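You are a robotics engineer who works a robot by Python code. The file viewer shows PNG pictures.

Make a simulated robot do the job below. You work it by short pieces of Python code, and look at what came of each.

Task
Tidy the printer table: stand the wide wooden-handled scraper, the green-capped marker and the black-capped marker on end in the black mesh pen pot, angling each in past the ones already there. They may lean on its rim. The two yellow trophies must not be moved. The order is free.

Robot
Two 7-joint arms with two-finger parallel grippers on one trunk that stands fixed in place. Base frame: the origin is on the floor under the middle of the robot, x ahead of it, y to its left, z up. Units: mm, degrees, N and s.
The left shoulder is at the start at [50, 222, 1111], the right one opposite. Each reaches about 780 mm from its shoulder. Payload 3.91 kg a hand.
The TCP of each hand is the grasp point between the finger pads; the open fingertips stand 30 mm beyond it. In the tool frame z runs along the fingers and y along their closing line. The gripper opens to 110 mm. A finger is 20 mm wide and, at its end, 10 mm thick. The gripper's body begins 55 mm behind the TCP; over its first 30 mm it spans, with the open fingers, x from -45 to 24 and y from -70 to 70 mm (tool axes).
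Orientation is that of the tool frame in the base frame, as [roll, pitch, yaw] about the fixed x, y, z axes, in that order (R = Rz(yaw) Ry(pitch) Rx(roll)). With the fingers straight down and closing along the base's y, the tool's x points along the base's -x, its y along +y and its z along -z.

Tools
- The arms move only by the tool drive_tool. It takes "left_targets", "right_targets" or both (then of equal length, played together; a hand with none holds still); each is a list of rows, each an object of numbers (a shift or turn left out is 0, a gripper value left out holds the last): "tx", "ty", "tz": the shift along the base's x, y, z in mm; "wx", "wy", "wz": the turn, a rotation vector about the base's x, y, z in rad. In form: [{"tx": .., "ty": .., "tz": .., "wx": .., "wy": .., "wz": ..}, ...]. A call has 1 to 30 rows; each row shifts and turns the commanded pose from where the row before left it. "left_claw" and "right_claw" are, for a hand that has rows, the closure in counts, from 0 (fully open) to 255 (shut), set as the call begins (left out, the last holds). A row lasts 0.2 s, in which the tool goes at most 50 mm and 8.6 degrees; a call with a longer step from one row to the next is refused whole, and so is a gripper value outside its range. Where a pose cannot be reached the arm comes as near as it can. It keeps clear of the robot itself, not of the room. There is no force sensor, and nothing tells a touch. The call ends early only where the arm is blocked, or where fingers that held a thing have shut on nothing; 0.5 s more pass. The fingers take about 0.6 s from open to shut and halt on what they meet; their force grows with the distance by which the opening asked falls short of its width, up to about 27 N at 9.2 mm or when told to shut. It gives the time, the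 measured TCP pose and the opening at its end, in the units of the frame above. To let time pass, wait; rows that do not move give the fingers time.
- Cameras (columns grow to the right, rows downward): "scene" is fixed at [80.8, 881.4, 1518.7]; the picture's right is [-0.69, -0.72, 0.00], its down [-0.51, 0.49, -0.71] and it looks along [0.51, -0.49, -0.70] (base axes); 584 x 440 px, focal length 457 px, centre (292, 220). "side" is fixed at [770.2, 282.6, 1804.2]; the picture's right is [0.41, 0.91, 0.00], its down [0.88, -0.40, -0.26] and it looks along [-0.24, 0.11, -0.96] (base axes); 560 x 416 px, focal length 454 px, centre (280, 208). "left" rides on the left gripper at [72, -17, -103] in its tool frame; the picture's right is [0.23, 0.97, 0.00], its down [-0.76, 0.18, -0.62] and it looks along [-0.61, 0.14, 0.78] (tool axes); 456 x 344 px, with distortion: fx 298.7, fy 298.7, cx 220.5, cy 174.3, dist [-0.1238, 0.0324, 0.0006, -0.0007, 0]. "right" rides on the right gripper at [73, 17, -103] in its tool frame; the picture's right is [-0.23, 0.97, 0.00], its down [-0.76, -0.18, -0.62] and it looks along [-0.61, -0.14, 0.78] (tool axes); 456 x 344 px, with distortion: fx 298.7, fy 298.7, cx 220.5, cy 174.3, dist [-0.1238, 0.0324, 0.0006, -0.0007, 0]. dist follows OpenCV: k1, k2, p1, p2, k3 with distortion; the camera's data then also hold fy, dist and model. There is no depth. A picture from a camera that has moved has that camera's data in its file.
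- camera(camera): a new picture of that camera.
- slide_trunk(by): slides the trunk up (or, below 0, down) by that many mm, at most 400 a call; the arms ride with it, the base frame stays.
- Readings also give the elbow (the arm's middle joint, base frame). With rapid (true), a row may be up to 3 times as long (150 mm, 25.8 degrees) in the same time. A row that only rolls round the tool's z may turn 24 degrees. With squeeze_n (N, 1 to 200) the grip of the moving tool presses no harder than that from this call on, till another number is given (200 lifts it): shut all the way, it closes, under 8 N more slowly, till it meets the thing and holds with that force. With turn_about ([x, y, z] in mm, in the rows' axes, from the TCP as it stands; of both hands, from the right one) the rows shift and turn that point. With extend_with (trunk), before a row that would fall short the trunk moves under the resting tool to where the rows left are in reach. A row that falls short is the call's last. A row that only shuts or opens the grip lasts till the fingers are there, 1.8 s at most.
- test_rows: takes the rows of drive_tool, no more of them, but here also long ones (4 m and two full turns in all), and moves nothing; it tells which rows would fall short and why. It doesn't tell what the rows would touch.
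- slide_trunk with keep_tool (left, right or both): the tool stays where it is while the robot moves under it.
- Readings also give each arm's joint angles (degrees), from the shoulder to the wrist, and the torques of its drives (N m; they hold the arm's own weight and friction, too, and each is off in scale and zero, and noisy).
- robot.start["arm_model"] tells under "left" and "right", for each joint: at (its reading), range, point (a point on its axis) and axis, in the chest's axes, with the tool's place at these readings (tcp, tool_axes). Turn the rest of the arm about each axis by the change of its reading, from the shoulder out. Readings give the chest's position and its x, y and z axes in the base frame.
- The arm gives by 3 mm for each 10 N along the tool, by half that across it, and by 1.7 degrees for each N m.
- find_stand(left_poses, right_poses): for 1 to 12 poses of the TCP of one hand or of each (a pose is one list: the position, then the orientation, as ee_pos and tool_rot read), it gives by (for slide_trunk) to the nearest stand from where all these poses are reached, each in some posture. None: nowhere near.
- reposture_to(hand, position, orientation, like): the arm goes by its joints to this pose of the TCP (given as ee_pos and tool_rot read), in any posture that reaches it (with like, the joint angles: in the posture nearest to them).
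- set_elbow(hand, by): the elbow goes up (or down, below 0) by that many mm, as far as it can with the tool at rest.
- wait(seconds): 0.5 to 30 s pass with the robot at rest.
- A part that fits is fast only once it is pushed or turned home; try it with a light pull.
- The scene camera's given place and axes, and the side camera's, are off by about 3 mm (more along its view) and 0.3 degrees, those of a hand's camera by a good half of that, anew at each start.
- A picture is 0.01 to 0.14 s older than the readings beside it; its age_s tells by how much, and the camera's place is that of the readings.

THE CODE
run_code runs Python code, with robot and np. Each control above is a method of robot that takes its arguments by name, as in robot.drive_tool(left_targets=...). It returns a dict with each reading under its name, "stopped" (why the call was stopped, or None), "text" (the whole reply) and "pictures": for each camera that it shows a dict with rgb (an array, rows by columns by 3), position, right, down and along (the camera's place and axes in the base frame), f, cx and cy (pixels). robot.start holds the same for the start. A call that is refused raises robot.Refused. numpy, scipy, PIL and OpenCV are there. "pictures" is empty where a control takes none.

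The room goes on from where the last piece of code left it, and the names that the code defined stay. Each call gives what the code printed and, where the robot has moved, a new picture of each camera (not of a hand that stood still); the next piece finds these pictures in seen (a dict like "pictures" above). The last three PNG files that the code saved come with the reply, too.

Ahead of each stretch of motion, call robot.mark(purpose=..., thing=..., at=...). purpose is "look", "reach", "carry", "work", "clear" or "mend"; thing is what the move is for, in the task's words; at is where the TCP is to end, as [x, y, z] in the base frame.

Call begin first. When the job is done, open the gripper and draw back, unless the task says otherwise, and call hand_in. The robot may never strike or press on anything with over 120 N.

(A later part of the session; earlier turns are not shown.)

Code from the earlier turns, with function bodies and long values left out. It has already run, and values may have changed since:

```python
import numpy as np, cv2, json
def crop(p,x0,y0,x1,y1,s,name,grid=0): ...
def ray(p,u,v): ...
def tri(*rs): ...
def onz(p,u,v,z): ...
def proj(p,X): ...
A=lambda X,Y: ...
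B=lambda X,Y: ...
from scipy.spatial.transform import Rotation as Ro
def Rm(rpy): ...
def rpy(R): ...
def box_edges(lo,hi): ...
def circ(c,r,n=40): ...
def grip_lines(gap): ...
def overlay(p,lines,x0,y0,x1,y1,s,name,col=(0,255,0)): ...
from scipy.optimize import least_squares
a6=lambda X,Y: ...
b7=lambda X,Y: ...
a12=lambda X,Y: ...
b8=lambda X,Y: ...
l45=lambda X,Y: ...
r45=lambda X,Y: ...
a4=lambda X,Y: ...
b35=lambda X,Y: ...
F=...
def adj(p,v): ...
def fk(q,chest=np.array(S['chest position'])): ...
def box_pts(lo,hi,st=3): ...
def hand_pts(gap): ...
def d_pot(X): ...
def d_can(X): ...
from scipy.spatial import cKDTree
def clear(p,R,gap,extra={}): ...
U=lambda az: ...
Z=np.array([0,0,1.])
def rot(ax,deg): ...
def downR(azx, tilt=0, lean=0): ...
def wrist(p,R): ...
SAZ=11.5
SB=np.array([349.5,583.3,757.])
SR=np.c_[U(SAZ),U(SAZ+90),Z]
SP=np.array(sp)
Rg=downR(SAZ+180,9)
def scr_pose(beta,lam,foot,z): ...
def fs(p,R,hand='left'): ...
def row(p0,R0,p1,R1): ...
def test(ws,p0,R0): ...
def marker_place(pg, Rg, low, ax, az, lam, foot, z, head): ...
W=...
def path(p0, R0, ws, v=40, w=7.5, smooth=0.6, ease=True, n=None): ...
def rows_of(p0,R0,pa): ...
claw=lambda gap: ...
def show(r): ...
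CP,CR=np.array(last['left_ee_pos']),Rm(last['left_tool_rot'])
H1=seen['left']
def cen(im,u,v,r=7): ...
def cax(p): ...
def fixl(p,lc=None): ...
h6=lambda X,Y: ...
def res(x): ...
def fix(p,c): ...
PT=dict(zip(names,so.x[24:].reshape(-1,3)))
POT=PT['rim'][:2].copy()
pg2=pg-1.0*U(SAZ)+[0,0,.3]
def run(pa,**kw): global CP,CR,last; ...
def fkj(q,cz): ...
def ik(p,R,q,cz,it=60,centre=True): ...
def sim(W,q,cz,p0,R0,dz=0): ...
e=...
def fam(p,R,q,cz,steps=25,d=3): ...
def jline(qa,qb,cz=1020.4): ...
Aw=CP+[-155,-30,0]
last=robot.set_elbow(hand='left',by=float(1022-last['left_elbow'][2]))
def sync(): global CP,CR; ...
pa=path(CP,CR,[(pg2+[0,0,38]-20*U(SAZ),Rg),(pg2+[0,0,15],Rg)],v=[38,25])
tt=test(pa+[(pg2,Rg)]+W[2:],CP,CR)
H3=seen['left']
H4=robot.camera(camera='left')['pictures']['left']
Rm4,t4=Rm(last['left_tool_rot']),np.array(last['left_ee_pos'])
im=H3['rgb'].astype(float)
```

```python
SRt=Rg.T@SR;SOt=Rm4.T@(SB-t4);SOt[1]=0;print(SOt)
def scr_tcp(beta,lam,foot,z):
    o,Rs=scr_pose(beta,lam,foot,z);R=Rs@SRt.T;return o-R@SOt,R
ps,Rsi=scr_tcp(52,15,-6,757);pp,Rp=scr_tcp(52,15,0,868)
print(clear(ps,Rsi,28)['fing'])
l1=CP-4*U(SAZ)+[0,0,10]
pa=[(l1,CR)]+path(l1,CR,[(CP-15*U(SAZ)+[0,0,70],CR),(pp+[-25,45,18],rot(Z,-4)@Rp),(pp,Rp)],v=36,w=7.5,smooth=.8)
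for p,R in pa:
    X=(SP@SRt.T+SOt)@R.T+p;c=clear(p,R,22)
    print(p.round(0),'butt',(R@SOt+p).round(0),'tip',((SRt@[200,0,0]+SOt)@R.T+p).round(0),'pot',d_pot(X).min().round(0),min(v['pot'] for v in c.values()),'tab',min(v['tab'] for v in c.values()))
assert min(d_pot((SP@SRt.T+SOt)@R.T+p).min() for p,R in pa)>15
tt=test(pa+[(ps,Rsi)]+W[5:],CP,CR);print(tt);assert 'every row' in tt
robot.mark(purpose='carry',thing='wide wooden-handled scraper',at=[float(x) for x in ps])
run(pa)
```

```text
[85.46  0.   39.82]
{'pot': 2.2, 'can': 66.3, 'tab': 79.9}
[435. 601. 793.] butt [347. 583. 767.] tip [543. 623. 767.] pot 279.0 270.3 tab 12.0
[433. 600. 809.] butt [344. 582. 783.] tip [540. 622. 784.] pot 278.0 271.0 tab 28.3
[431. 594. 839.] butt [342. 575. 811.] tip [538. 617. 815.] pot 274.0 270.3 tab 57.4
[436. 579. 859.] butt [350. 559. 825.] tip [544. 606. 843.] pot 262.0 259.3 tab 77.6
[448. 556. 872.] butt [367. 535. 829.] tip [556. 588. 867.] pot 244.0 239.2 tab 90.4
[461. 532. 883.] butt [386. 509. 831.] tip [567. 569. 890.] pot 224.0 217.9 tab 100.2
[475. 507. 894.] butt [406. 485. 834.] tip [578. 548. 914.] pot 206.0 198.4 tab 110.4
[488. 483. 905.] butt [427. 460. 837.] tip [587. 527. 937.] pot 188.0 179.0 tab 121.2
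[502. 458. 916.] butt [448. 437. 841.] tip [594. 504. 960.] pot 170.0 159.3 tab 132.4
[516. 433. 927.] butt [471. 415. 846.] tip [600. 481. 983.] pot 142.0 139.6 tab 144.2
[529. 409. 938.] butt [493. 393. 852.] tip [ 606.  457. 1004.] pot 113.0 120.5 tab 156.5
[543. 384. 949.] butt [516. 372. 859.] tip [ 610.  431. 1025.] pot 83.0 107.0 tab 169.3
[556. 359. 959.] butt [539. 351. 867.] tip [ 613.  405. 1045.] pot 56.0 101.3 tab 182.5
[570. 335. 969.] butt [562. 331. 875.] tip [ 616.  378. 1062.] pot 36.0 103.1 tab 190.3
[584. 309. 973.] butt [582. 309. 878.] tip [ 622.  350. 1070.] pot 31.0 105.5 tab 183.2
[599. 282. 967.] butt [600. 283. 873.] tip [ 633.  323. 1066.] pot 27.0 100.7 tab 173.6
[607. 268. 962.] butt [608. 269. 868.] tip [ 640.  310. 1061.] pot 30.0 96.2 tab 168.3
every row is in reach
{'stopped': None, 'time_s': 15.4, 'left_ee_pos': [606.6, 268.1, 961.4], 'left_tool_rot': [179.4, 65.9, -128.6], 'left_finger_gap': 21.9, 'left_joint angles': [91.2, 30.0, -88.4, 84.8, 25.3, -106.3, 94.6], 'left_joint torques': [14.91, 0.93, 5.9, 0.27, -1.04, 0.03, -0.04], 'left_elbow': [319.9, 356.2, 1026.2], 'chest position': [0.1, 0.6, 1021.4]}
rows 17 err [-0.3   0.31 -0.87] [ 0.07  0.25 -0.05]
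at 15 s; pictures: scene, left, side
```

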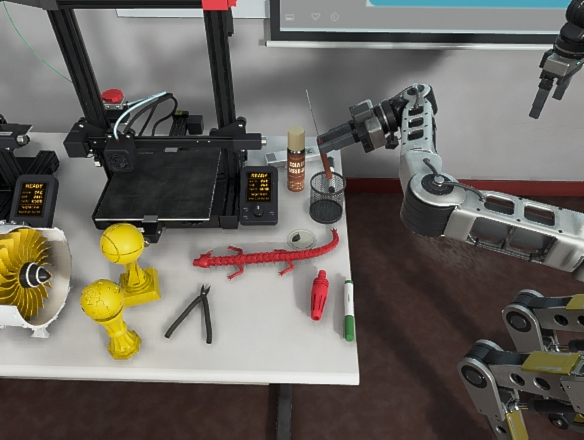

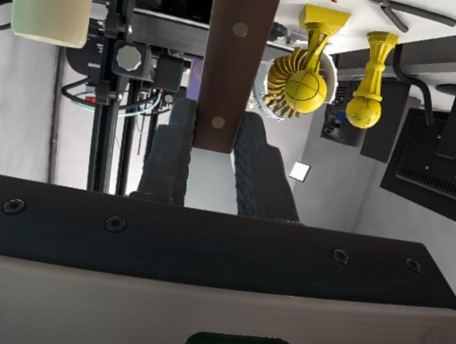

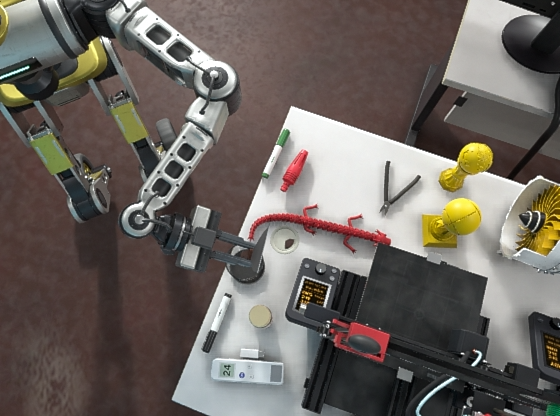

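```python
pm,Rmid=scr_tcp(52,15,-5.5,780)
run(path(CP,CR,[(pm,Rmid)],v=25))
def scr_lines(p,R):
    ss=[0,100,100,125,150,175,200];ww=[14,10,10,22,32,37,40];L=[]
    for z in(-7,7):L.append(np.array([[0,14,z],[100,10,z],[100,-10,z],[0,-14,z],[0,14,z]]))
    L.append(np.array([[s,w,0] for s,w in zip(ss[2:],ww[2:])]+[[s,-w,0] for s,w in zip(ss[:1:-1],ww[:1:-1])]))
    return [(l@SRt.T+SOt)@R.T+p for l in L]
def meas():return np.array(last['left_ee_pos']),Rm(last['left_tool_rot'])
def potl():return [circ([*POT,843],41),circ([*POT,843],37),circ([*POT,750],40)]
def snap():return {c:fix(robot.camera(camera=c)['pictures'][c],c) for c in('scene','side','left')}
Pn=snap();p,R=meas()
L=potl()+scr_lines(p,R)
overlay(Pn['scene'],L,285,115,385,235,8,'a.png');overlay(Pn['side'],L,190,215,290,305,9,'b.png');overlay(Pn['left'],potl()[:2],0,0,456,230,2.4,'c.png')
```

```text
{'stopped': None, 'time_s': 16.8, 'left_ee_pos': [604.1, 263.3, 872.4], 'left_tool_rot': [179.4, 65.9, -128.7], 'left_finger_gap': 21.9, 'left_joint angles': [81.4, 29.2, -90.5, 83.9, 19.3, -103.2, 101.9], 'left_joint torques': [15.15, 0.48, 5.62, 0.15, -1.03, -0.12, -0.01], 'left_elbow': [316.5, 349.7, 980.6], 'chest position': [0.2, 0.7, 1021.4]}
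rows 5 err [ 0.59 -0.15 -1.87] [ 0.07  0.25 -0.15]
at 17 s; pictures: scene, left, side, a.png, b.png, c.png
```

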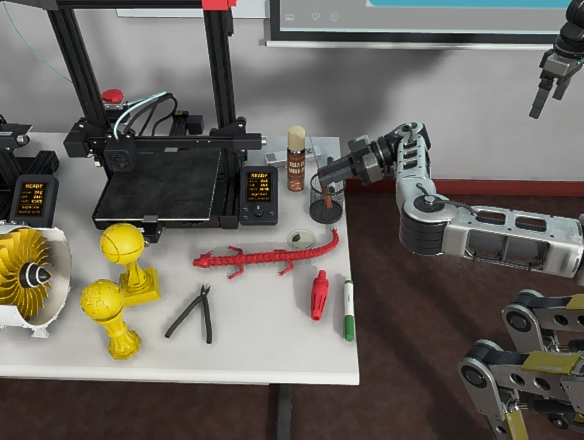

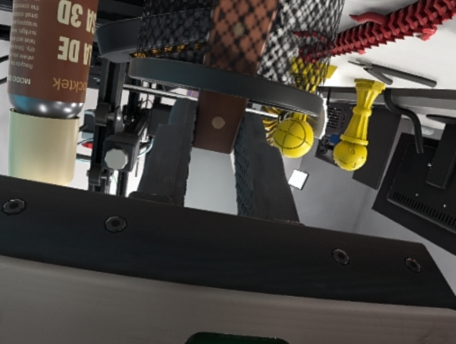

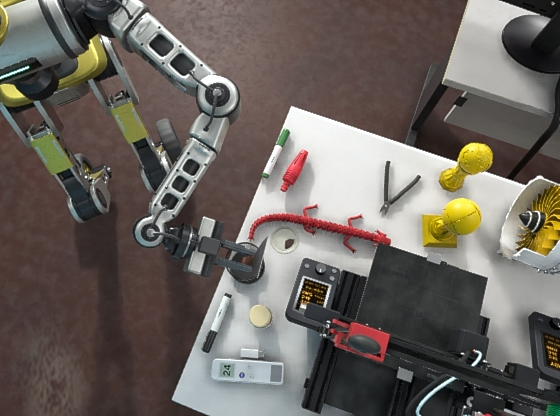

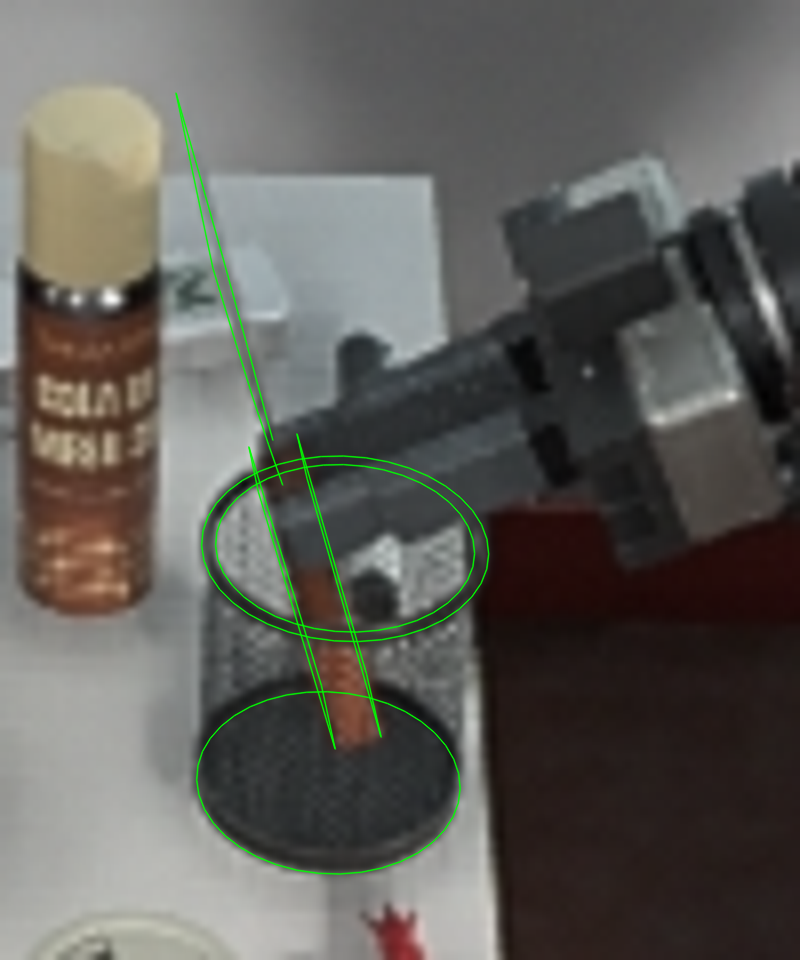

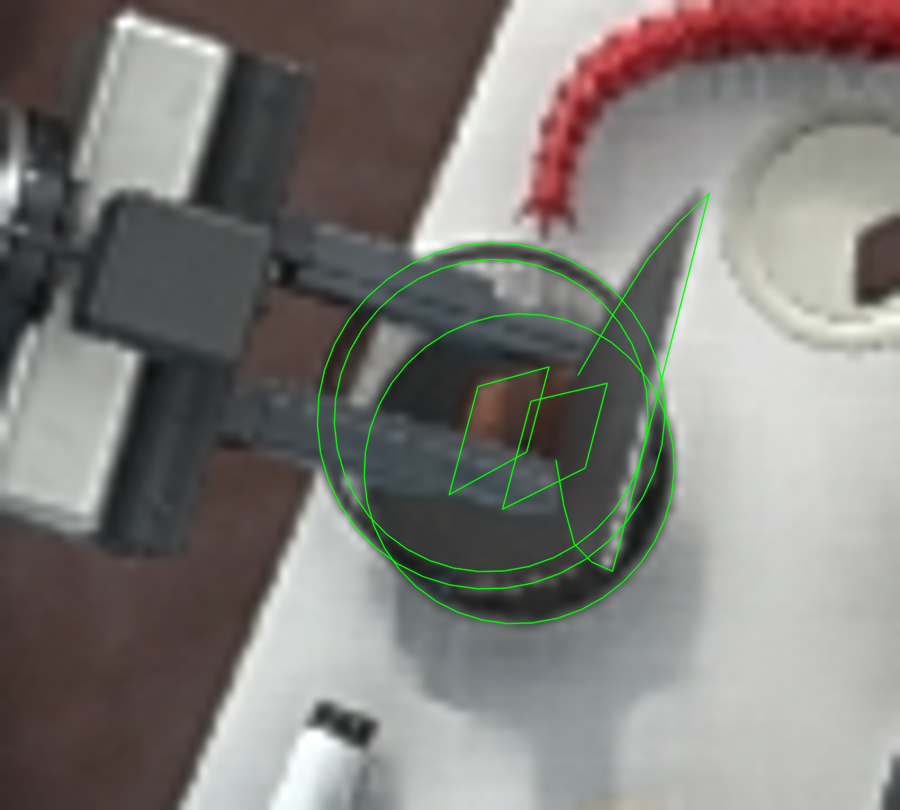

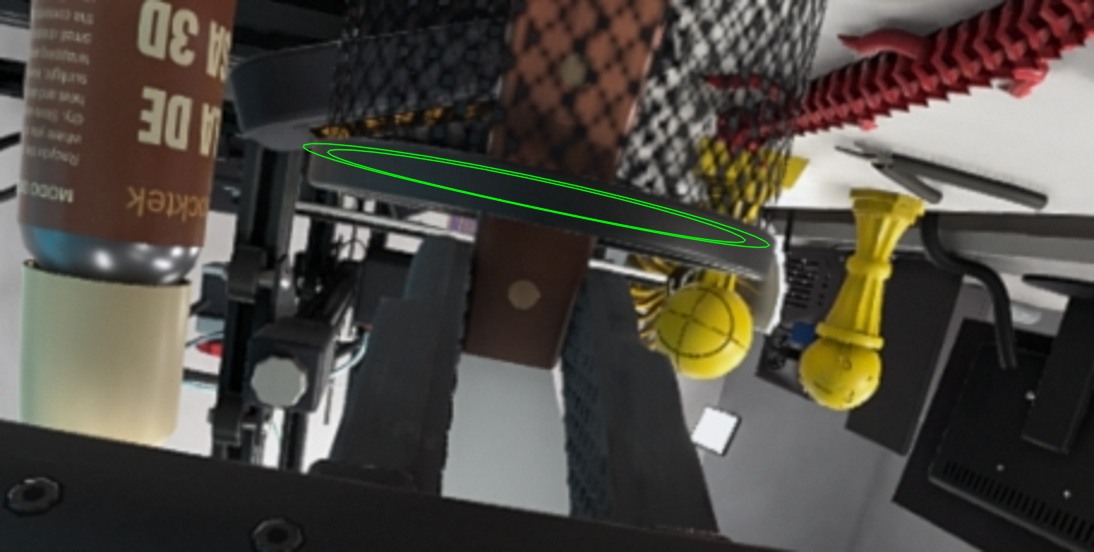

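```python
def oncyl(p,u,v,r,c=None,far=False):
    c=POT if c is None else c
    o,d=ray(p,u,v);a=d[:2]@d[:2];b=(o[:2]-c)@d[:2];cc=(o[:2]-c)@(o[:2]-c)-r*r;D=b*b-a*cc
    return o+d*(-b+(1 if far else -1)*np.sqrt(max(D,0)))/a
for XY in[(530,222),(400,199),(680,256),(545,170),(308,178),(768,268)]:
    X=oncyl(Pn['left'],XY[0]/2.4,XY[1]/2.4,41);X2=oncyl(Pn['left'],XY[0]/2.4,XY[1]/2.4,0);print(XY,X,np.linalg.norm(X2[:2]-POT))
RIM=849.5
for lam in(13,15,17,20,23,26):
  for z in(756,758,760):
    best=max((clear(*scr_tcp(52,lam,f,z),27)['fing']['pot'],f) for f in range(-26,4,1));print(lam,z,best)
crop(Pn['left'],110,0,350,140,4.5,'a.png',20)
```

```text
(530, 222) [586.09 234.34 848.54] 0.49463658270232763
(400, 199) [602.55 228.41 848.9 ] 23.79132602397034
(680, 256) [571.73 249.75 848.56] 26.908661916402526
(545, 170) [585.65 234.62 842.01] 0.2696525122214285
(308, 178) [624.52 231.59 848.15] 39.37787355168475
(768, 268) [567.35 279.31 846.7 ] 41.817635361075006
13 756 (-0.4, 2)
13 758 (0.5, 2)
13 760 (1.6, 0)
15 756 (-0.2, -1)
15 758 (1.0, -3)
15 760 (2.0, -4)
17 756 (0.4, -5)
17 758 (1.2, -6)
17 760 (2.1, -8)
20 756 (0.7, -10)
20 758 (1.6, -12)
20 760 (2.5, -13)
23 756 (1.0, -15)
23 758 (1.8, -16)
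23 760 (2.7, -18)
26 756 (1.4, -20)
26 758 (2.2, -21)
26 760 (2.9, -22)
at 17 s; pictures: a.png
```

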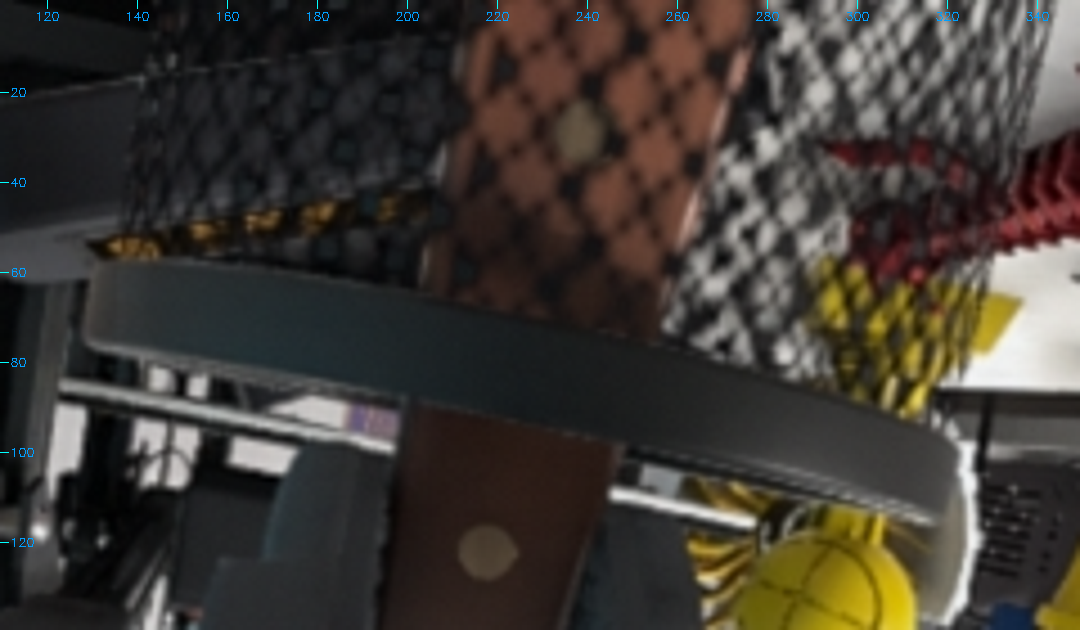

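```python
RIM=848.5;POT=POT+0.7*U(142)
ps,Rsi=scr_tcp(52,16.5,-5,759);print(clear(ps,Rsi,27))
e=meas()[0]-CP
run(path(CP,CR,[(ps-e*.8,Rsi)],v=9))
Pn=snap();p,R=meas();print('butt',R@SOt+p,clear(p,R,27)['fing'])
L=potl()+scr_lines(p,R)
overlay(Pn['scene'],L,285,115,385,235,8,'a.png');overlay(Pn['left'],[circ([*POT,RIM],41)],0,0,456,230,2.4,'c.png')
```

```text
Traceback (most recent call last):
  File "code25", line 2, in <module>
    RIM=848.5;POT=POT+0.7*U(142)
                  ~~~^~~~~~~~~~~
ValueError: operands could not be broadcast together with shapes (2,) (3,)
at 17 s; pictures: none, as the robot has not moved
```

```python
RIM=848.5;POT=POT+0.7*U(142)[:2]
ps,Rsi=scr_tcp(52,16.5,-5,759);print(clear(ps,Rsi,27))
e=meas()[0]-CP
run(path(CP,CR,[(ps-e*.8,Rsi)],v=9))
Pn=snap();p,R=meas();print('butt',R@SOt+p,clear(p,R,27)['fing'])
L=potl()+scr_lines(p,R)
overlay(Pn['scene'],L,285,115,385,235,8,'a.png');overlay(Pn['left'],[circ([*POT,RIM],41)],0,0,456,230,2.4,'c.png')
```

```text
{'body': {'pot': 23.8, 'can': 94.4, 'tab': 105.3}, 'cam': {'pot': 83.7, 'can': 178.6, 'tab': 63.1}, 'wrist': {'pot': 73.0, 'can': 144.2, 'tab': 112.9}, 'fing': {'pot': 1.4, 'can': 65.9, 'tab': 81.3}}
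{'stopped': None, 'time_s': 17.8, 'left_ee_pos': [604.3, 265.9, 854.7], 'left_tool_rot': [179.3, 64.7, -128.8], 'left_finger_gap': 21.9, 'left_joint angles': [80.4, 29.2, -91.7, 82.7, 20.2, -101.2, 103.5], 'left_joint torques': [15.05, 0.28, 5.49, 0.28, -1.1, -0.26, 0.03], 'left_elbow': [313.9, 349.5, 974.6], 'chest position': [0.2, 0.6, 1021.3]}
rows 4 err [-0.02 -0.45 -0.08] [ 0.34  0.11 -0.17]
butt [603.59 265.79 760.42] {'pot': 2.1, 'can': 66.3, 'tab': 82.7}
at 18 s; pictures: scene, left, side, a.png, c.png
```

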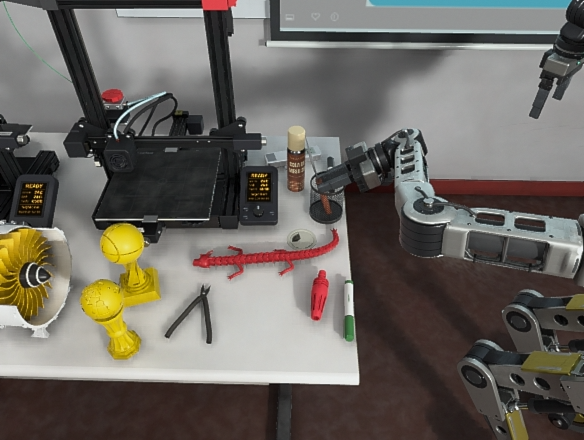

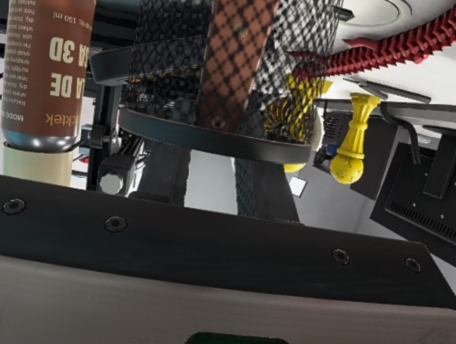

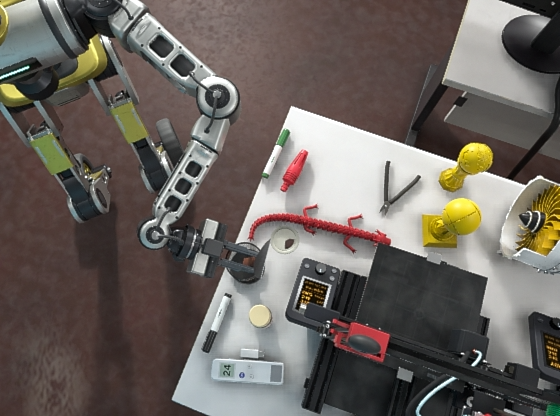

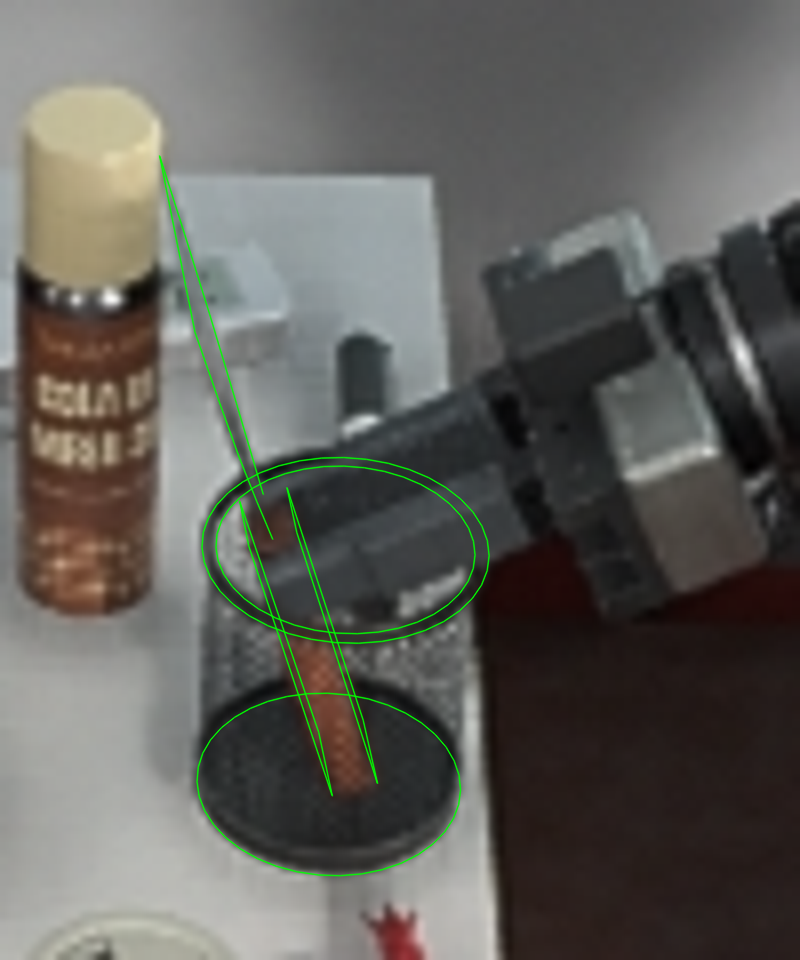

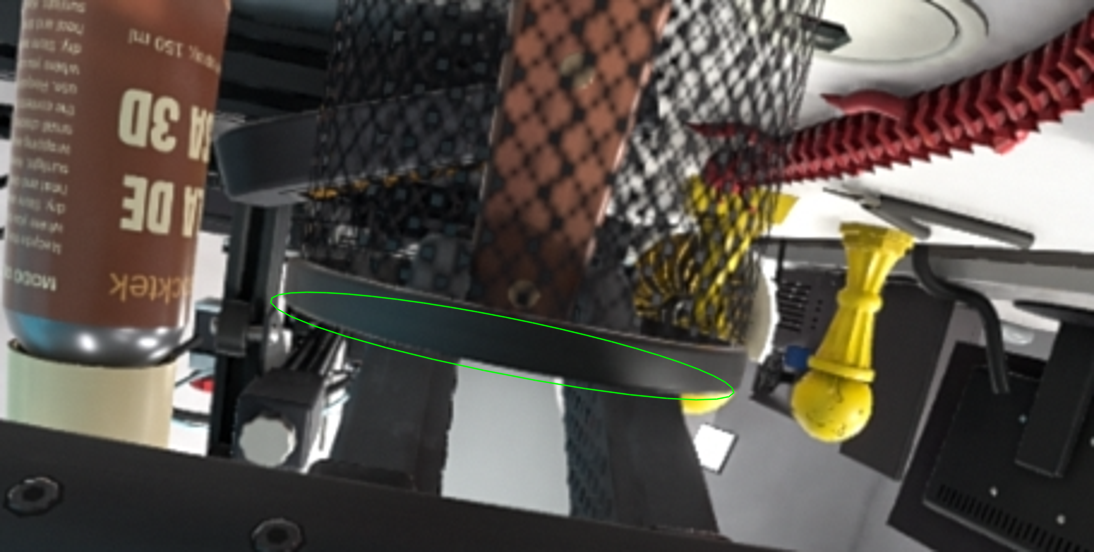

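```python
run([(CP+1.5*U(142)+[0,0,-2.0],CR)])
robot.mark(purpose='clear',thing='wide wooden-handled scraper',at=[float(x) for x in CP-60*U(52)+[0,0,50]])
run([(CP,CR)],left_claw=claw(27))
Pn=snap();p,R=meas();print('butt',R@SOt+p)
crop(Pn['scene'],285,115,385,235,8,'a.png');crop(Pn['side'],190,215,290,305,9,'b.png');overlay(Pn['left'],[circ([*POT,RIM],41)],0,0,456,230,2.4,'c.png')
```

```text
{'stopped': None, 'time_s': 18.3, 'left_ee_pos': [603.8, 266.8, 853.0], 'left_tool_rot': [179.5, 64.7, -128.5], 'left_finger_gap': 21.9, 'left_joint angles': [80.3, 29.4, -91.7, 82.9, 20.0, -101.2, 103.7], 'left_joint torques': [13.66, 1.76, 4.98, 0.7, -0.67, -0.26, -0.05], 'left_elbow': [314.6, 352.7, 973.1], 'chest position': [-0.0, 0.6, 1021.4]}
rows 1 err [ 0.67 -0.47  0.22] [ 0.29  0.04 -0.05]
{'stopped': None, 'time_s': 18.9, 'left_ee_pos': [603.2, 268.3, 853.5], 'left_tool_rot': [179.7, 64.9, -128.5], 'left_finger_gap': 27.5, 'left_joint angles': [80.2, 29.5, -91.8, 83.1, 19.9, -101.3, 103.8], 'left_joint torques': [13.74, 0.51, 5.04, 0.06, -0.63, -0.06, 0.0], 'left_elbow': [314.9, 353.4, 974.1], 'chest position': [-0.0, 0.5, 1021.3]}
rows 1 err [0.07 1.03 0.72] [ 0.39 -0.15 -0.23]
butt [602.92 268.28 759.21]
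at 19 s; pictures: scene, left, side, a.png, b.png, c.png
```

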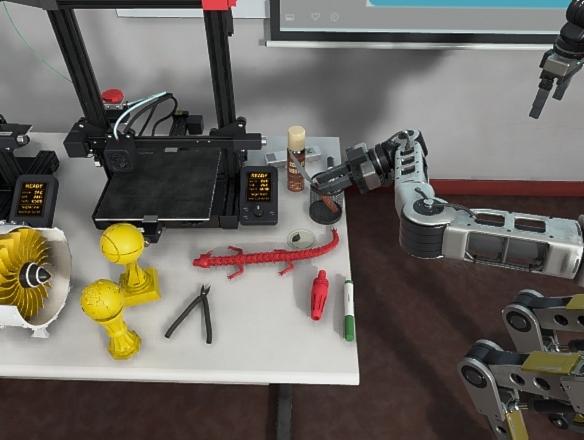

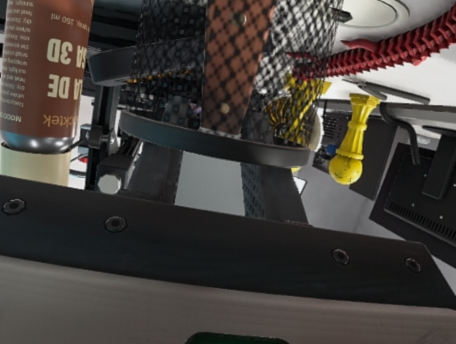

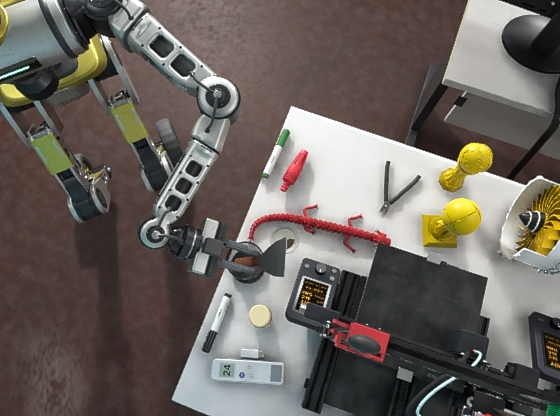

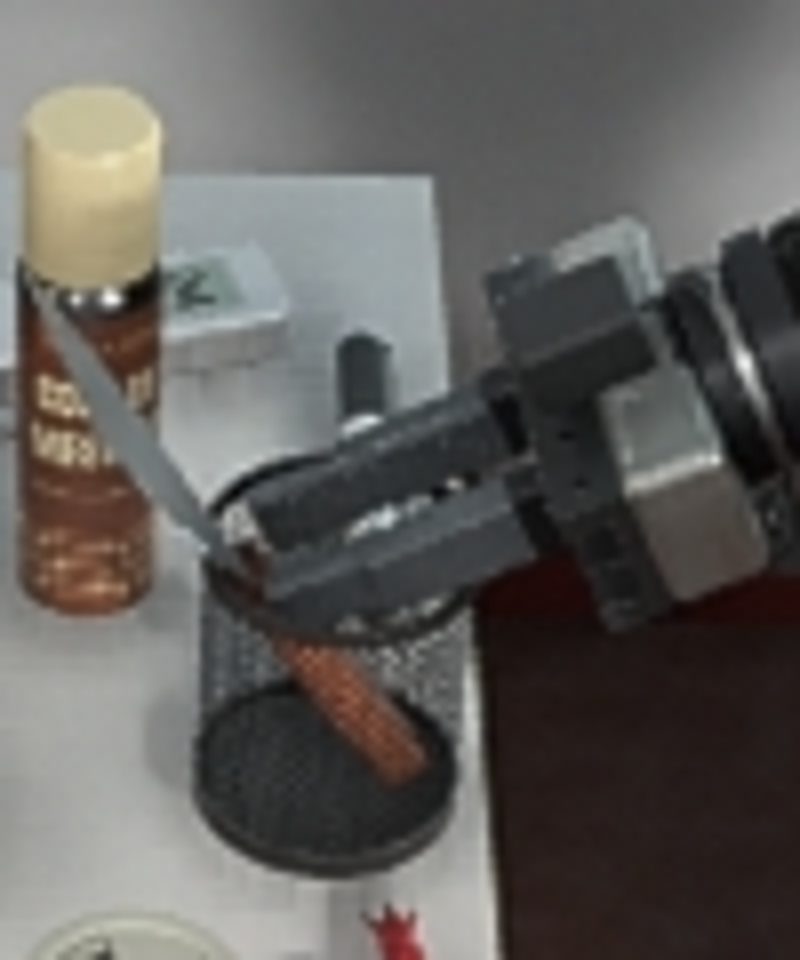

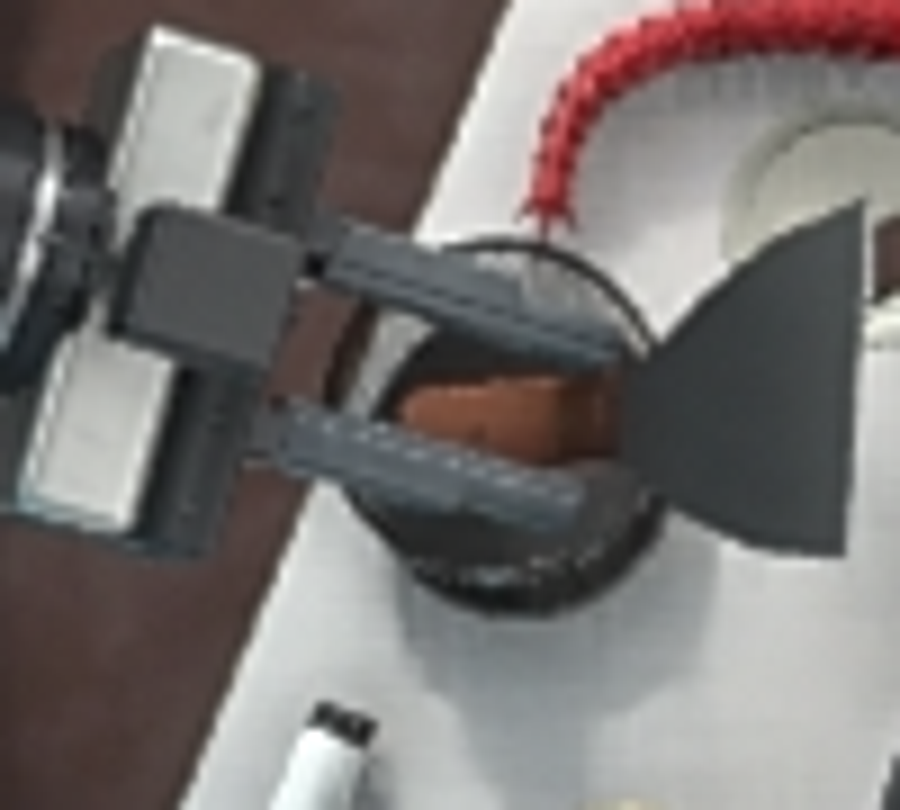

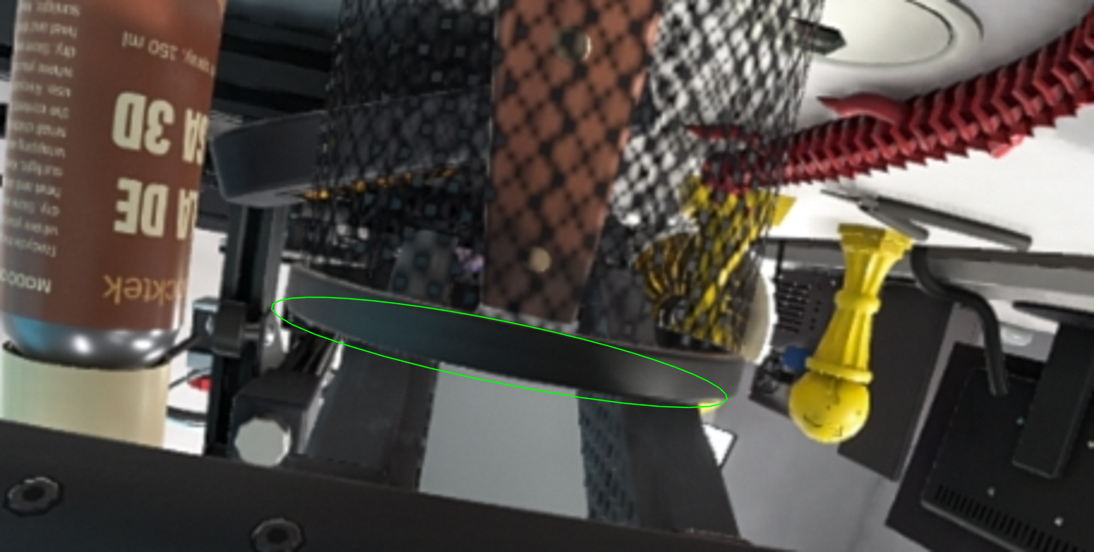

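```python
s9=lambda X,Y:ray(Pn['side'],190+X/9,215+Y/9)
e8=lambda X,Y:ray(Pn['scene'],285+X/8,115+Y/8)
obs=[([200,40,0],'side',190+864/9,215+199/9),([200,-40,0],'side',190+845/9,215+556/9),([200,-40,0],'scene',285+35/8,115+280/8),
 ([41.9,0,6.5],'left',575/2.4,44/2.4),([83.6,0,6.5],'left',539/2.4,259/2.4),([0,13,0],'scene',285+410/8,115+775/8)]
o0,Rs0=scr_pose(55,34,-28,757)
def rs(x):
    R=Ro.from_rotvec(x[3:]).as_matrix()@Rs0
    return np.concatenate([proj(Pn[c],o0+x[:3]+R@np.array(P,float))[0]-[u,v] for P,c,u,v in obs])
s_=least_squares(rs,np.zeros(6));print(s_.fun)
So=o0+s_.x[:3];SRn=Ro.from_rotvec(s_.x[3:]).as_matrix()@Rs0
print(So,SRn.T,'lean',np.degrees(np.arccos(SRn[2,0])),'az',np.degrees(np.arctan2(SRn[1,0],SRn[0,0])))
POT=POT+2*U(125)[:2]
ex={'scr':cKDTree(SP@SRn.T+So)}
BT=np.r_[PT['btail'][:2],758.7];BAZ=np.degrees(np.arctan2(*(PT['bcap']-PT['btail'])[1::-1]))
Rb=downR(BAZ+180,-12,-3);pb=BT+21*U(BAZ)-26.5*Rb[:,2];print(pb,clear(pb,Rb,34,ex))
w1=CP-30*U(52)+[0,0,42]
pa=path(CP,CR,[(w1,CR),(pb+[-25,-5,120],rot(U(45),-6)@rot(U(-45),12)@Rb),(pb+[0,0,55],Rb)],v=[25,36,32],smooth=.6)
for p,R in pa:
    c=clear(p,R,28,ex);print(p.round(0),wrist(p,R).round(0),{k:min(v[k] for v in c.values()) for k in('pot','can','tab','scr')})
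print(test(pa+[(pb,Rb)]+W[8:],CP,CR))
overlay(Pn['side'],[circ([*POT,846],41),circ([*POT,846],37)],190,215,290,305,9,'b.png')
```

```text
[ 0.12 -1.08 -1.05 -0.02 -1.1  -0.53 -0.08  0.53 -0.19 -0.74  0.9   0.94]
[594.54 250.35 758.06] [[ 0.25  0.47  0.84]
 [-0.87  0.49 -0.01]
 [-0.41 -0.74  0.54]] lean 32.37379140153148 az 61.582988503656466
[658.05 193.42 784.59] {'body': {'pot': 12.7, 'can': 17.8, 'tab': 80.4, 'scr': 42.5}, 'cam': {'pot': 11.6, 'can': 90.6, 'tab': 110.0, 'scr': 49.0}, 'wrist': {'pot': 27.8, 'can': 41.8, 'tab': 126.1, 'scr': 56.2}, 'fing': {'pot': 26.6, 'can': 39.8, 'tab': 1.8, 'scr': 61.1}}
[599. 262. 863.] [493. 127. 944.] {'pot': 6.9, 'can': 70.4, 'tab': 72.5, 'scr': 6.4}
[591. 251. 881.] [485. 116. 963.] {'pot': 16.6, 'can': 77.1, 'tab': 91.5, 'scr': 27.7}
[587. 243. 893.] [478. 113. 977.] {'pot': 22.8, 'can': 80.2, 'tab': 104.8, 'scr': 41.0}
[590. 238. 896.] [473. 118. 985.] {'pot': 22.4, 'can': 78.3, 'tab': 111.6, 'scr': 43.4}
[593. 234. 896.] [470. 125. 992.] {'pot': 21.3, 'can': 76.5, 'tab': 118.0, 'scr': 44.3}
[597. 230. 897.] [469. 133. 999.] {'pot': 21.4, 'can': 75.9, 'tab': 118.4, 'scr': 45.5}
[600. 226. 898.] [ 470.  141. 1007.] {'pot': 22.0, 'can': 76.5, 'tab': 117.3, 'scr': 46.7}
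[604. 222. 899.] [ 473.  149. 1015.] {'pot': 23.8, 'can': 77.1, 'tab': 116.4, 'scr': 48.0}
[607. 218. 899.] [ 477.  157. 1024.] {'pot': 26.7, 'can': 74.4, 'tab': 115.7, 'scr': 50.2}
[611. 214. 900.] [ 483.  165. 1032.] {'pot': 28.6, 'can': 69.3, 'tab': 115.2, 'scr': 53.4}
[614. 210. 901.] [ 491.  172. 1041.] {'pot': 29.1, 'can': 64.6, 'tab': 115.0, 'scr': 57.6}
[618. 206. 902.] [ 501.  179. 1049.] {'pot': 30.9, 'can': 61.2, 'tab': 114.9, 'scr': 62.5}
[622. 202. 902.] [ 512.  185. 1057.] {'pot': 33.7, 'can': 59.2, 'tab': 115.2, 'scr': 67.9}
[625. 198. 903.] [ 525.  189. 1064.] {'pot': 37.4, 'can': 58.5, 'tab': 115.7, 'scr': 73.8}
[629. 194. 904.] [ 539.  193. 1071.] {'pot': 41.6, 'can': 59.1, 'tab': 116.3, 'scr': 79.9}
[633. 190. 900.] [ 556.  196. 1074.] {'pot': 43.5, 'can': 59.7, 'tab': 113.5, 'scr': 83.9}
[642. 190. 882.] [ 580.  202. 1061.] {'pot': 40.0, 'can': 51.2, 'tab': 96.4, 'scr': 75.3}
[652. 192. 854.] [ 609.  211. 1038.] {'pot': 38.1, 'can': 25.5, 'tab': 70.3, 'scr': 55.9}
[658. 193. 840.] [ 623.  215. 1025.] {'pot': 38.0, 'can': 17.8, 'tab': 56.9, 'scr': 50.9}
every row is in reach
at 19 s; pictures: scene, side, b.png
```

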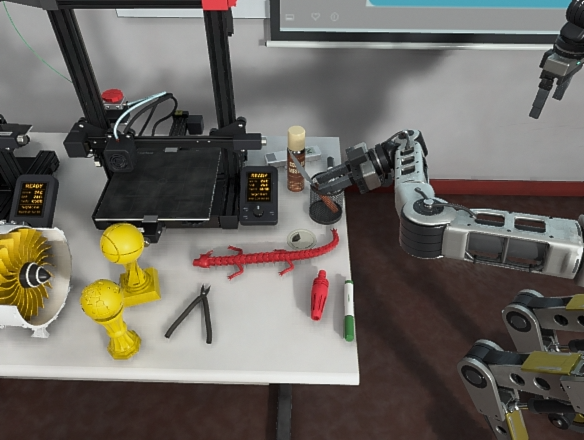

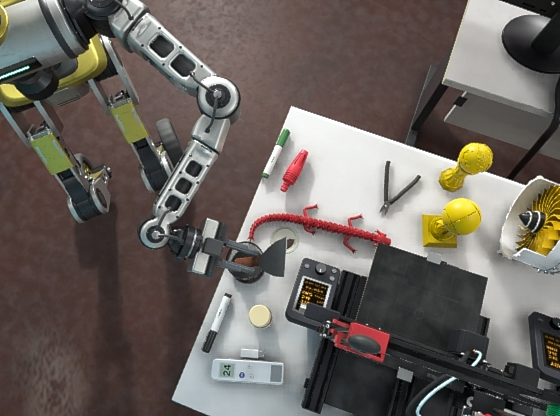

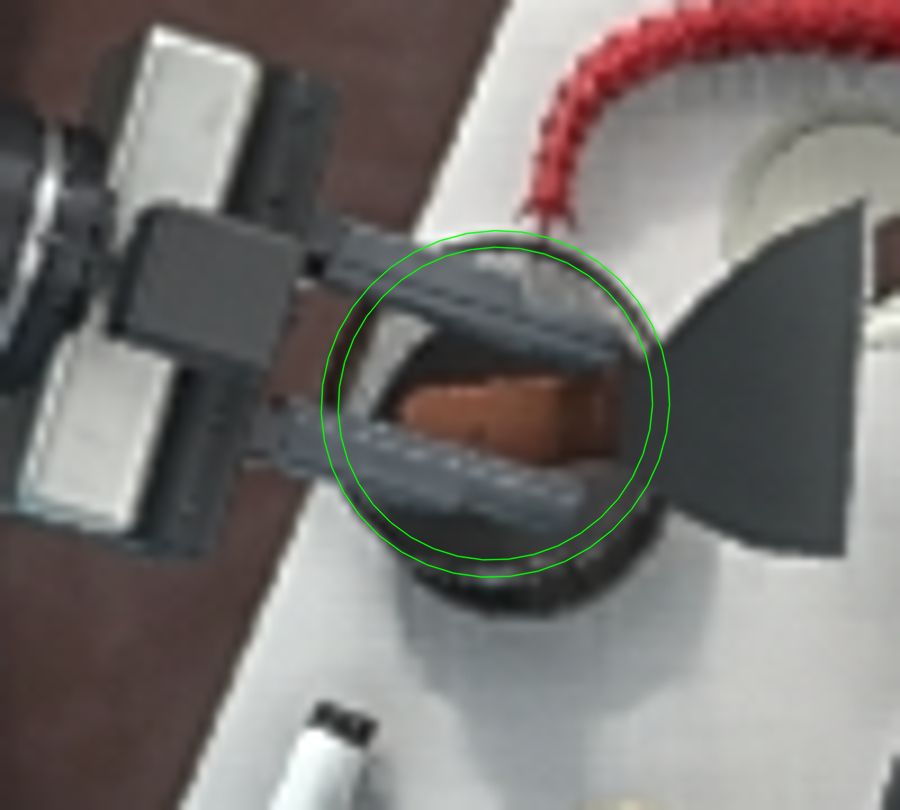

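```python
w1=CP-30*U(52)+[0,0,48]
robot.mark(purpose='clear',thing='wide wooden-handled scraper',at=[float(x) for x in w1])
run(path(CP,CR,[(w1,CR)],v=30))
robot.mark(purpose='reach',thing='black-capped marker',at=[float(x) for x in pb])
pa=path(CP,CR,[(pb+[-25,-5,120],rot(U(45),-6)@rot(U(-45),12)@Rb),(pb+[0,0,50],Rb)],v=[36,30],w=8,smooth=.6)
cs=[clear(p,R,36,ex) for p,R in pa];print({k:min(v[k] for c in cs for v in c.values()) for k in('pot','can','tab','scr')})
run(pa,left_claw=claw(34))
Pn=snap();p,R=meas()
def mk_lines(a,b,r=9):
    d=(b-a)/np.linalg.norm(b-a);u=np.cross(d,[0.01,0,1]);u/=np.linalg.norm(u);v=np.cross(d,u);t=np.linspace(0,2*np.pi,25)[:,None]
    c=r*(np.cos(t)*u+np.sin(t)*v);return [a+c,b+c,np.array([a,b])]
overlay(Pn['left'],mk_lines(BT,BT+134*U(BAZ))+[circ([*POT,750],40)],80,0,380,230,3.5,'c.png')
crop(Pn['scene'],275,95,385,235,7,'a.png')
```

```text
{'stopped': None, 'time_s': 19.9, 'left_ee_pos': [585.3, 243.7, 901.4], 'left_tool_rot': [179.7, 64.7, -128.5], 'left_finger_gap': 27.5, 'left_joint angles': [83.8, 28.7, -88.5, 88.8, 22.0, -109.2, 101.2], 'left_joint torques': [15.05, 0.33, 5.63, 0.02, -0.85, -0.19, -0.04], 'left_elbow': [317.5, 349.9, 991.8], 'chest position': [0.1, 0.6, 1021.3]}
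rows 3 err [0.64 0.07 0.62] [ 0.24 -0.02 -0.23]
{'pot': 25.8, 'can': 17.8, 'tab': 51.7, 'scr': 47.1}
{'stopped': None, 'time_s': 23.5, 'left_ee_pos': [657.7, 193.4, 833.9], 'left_tool_rot': [176.7, 12.2, 133.5], 'left_finger_gap': 34.5, 'left_joint angles': [87.3, 15.1, -80.7, 32.8, 84.5, -80.1, -29.1], 'left_joint torques': [17.62, 1.27, 2.94, 1.04, -0.07, 0.28, 0.0], 'left_elbow': [342.3, 278.5, 1007.5], 'chest position': [0.1, 0.6, 1021.2]}
rows 16 err [-0.35 -0.02 -0.69] [ 0.   -0.31 -0.3 ]
at 24 s; pictures: scene, left, side, c.png, a.png
```

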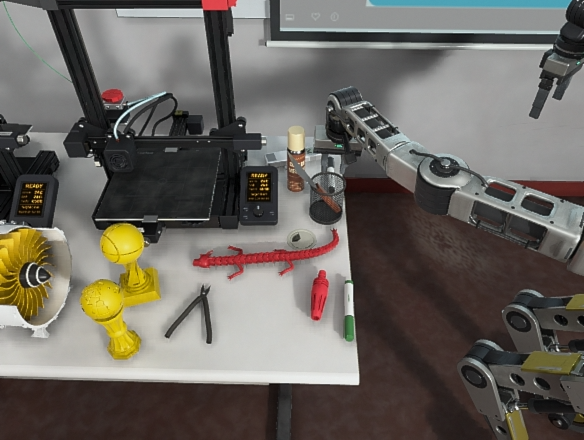

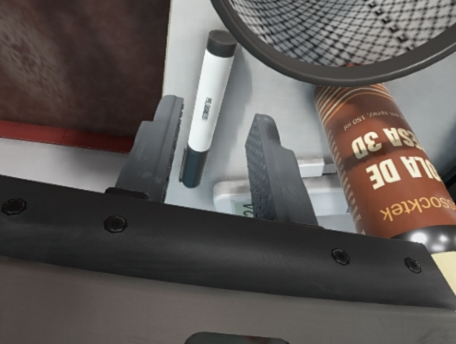

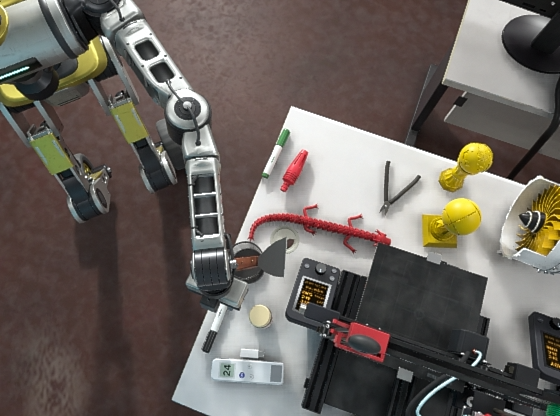

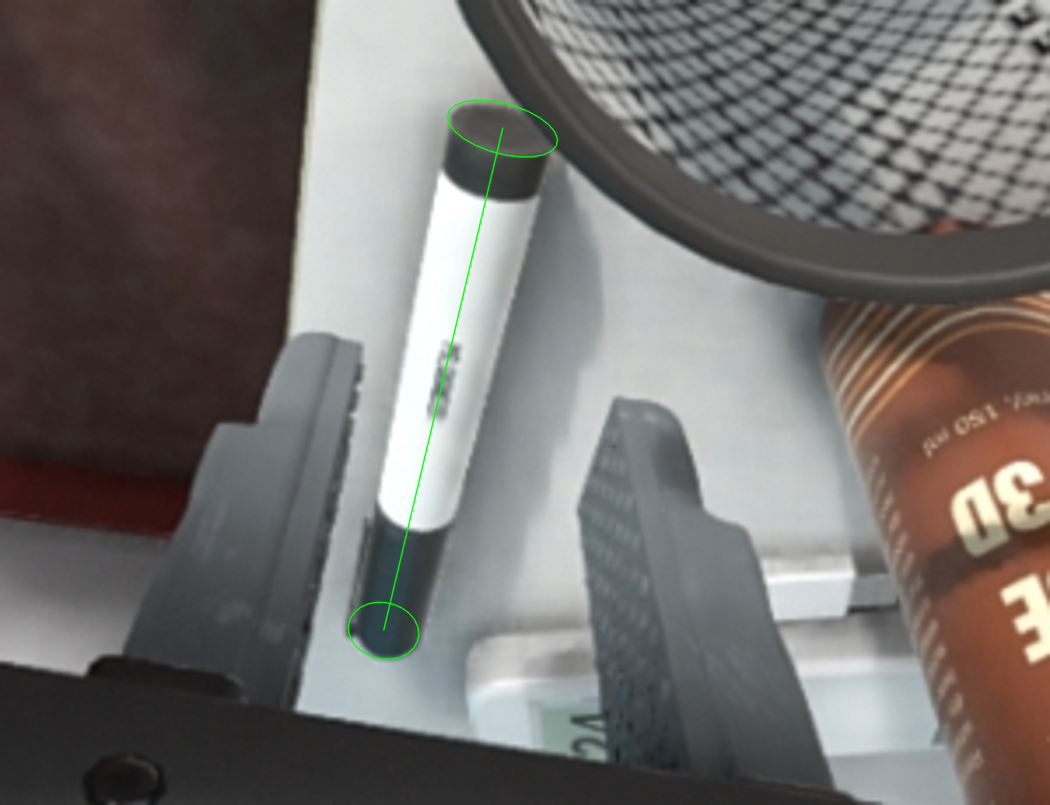

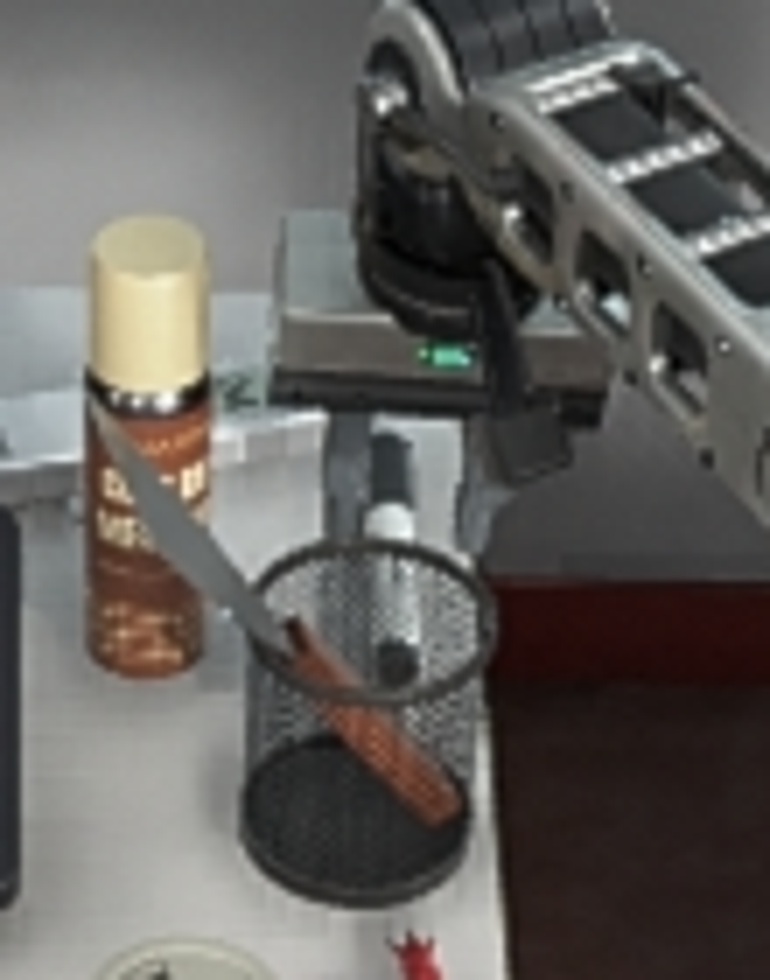

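```python
H5=Pn['left'];P5=Pn
c35=lambda X,Y:(80+X/3.5,Y/3.5)
outer=[c35(457,0),c35(520,103),c35(600,180),c35(700,243),c35(820,288),c35(930,303),c35(1045,294),(430,67),(454,52)]
inner=[c35(522,0),c35(600,100),c35(700,175),c35(820,222),c35(930,232),c35(1045,217)]
Xo=np.array([onz(H5,*uv,848) for uv in outer]);Xi=np.array([onz(H5,*uv,842) for uv in inner])
f=least_squares(lambda x:np.linalg.norm(Xo[:,:2]-x[:2],axis=1)-x[2],[*POT,41]);print(f.x,f.fun,POT,np.linalg.norm(Xi[:,:2]-f.x[:2],axis=1))
overlay(H5,[circ([*f.x[:2],848],f.x[2],200)[150:199],circ([*f.x[:2],848],f.x[2],200)[:20]],180,0,456,120,4,'c.png')
print(H5['position'])
```

```text
[606.87 271.12  41.31] [ 0.12  0.22 -0.15 -0.42 -0.19  0.18  0.4   0.32 -0.49] [606.19 271.13] [38.58 38.5  38.41 38.54 38.49 38.45]
[580.81 245.7  919.99]
at 24 s; pictures: c.png
```

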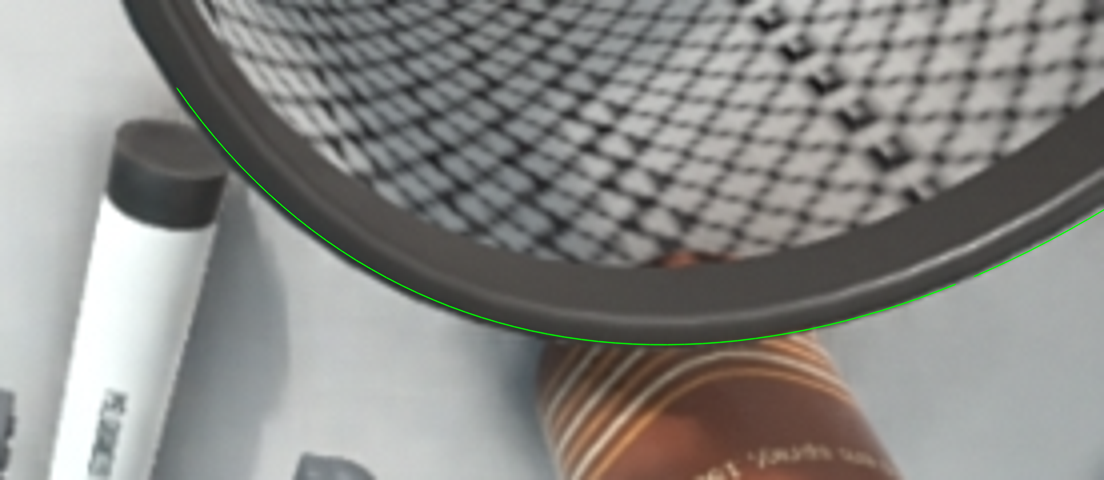

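```python
POT=f.x[:2].copy()
run([(pb+[0,0,h],Rb) for h in(36,16,4,0)])
run([(CP,CR)],left_claw=255)
Pn=snap();pbm,Rbm=meas()
overlay(Pn['left'],mk_lines(BT,BT+134*U(BAZ)),80,0,380,230,3.5,'c.png')
crop(Pn['scene'],275,95,385,235,7,'a.png')
```

```text
{'stopped': None, 'time_s': 24.8, 'left_ee_pos': [657.6, 193.7, 783.8], 'left_tool_rot': [176.5, 12.2, 133.7], 'left_finger_gap': 34.5, 'left_joint angles': [82.4, 14.5, -80.4, 31.4, 82.7, -75.3, -29.9], 'left_joint torques': [17.26, 1.14, 2.99, 1.27, -0.07, 0.3, 0.02], 'left_elbow': [342.5, 279.4, 985.4], 'chest position': [0.1, 0.6, 1021.2]}
rows 4 err [-0.45  0.28 -0.79] [ 0.14 -0.46 -0.06]
{'stopped': None, 'time_s': 25.3, 'left_ee_pos': [657.6, 193.9, 783.6], 'left_tool_rot': [176.5, 12.2, 133.7], 'left_finger_gap': 15.6, 'left_joint angles': [82.3, 14.5, -80.4, 31.5, 82.7, -75.3, -29.9], 'left_joint torques': [17.51, 1.04, 2.91, 0.98, 0.02, 0.2, -0.03], 'left_elbow': [342.5, 279.4, 985.4], 'chest position': [0.1, 0.6, 1021.2]}
rows 1 err [-0.45  0.48 -0.99] [ 0.14 -0.46 -0.06]
at 25 s; pictures: scene, left, side, c.png, a.png
```

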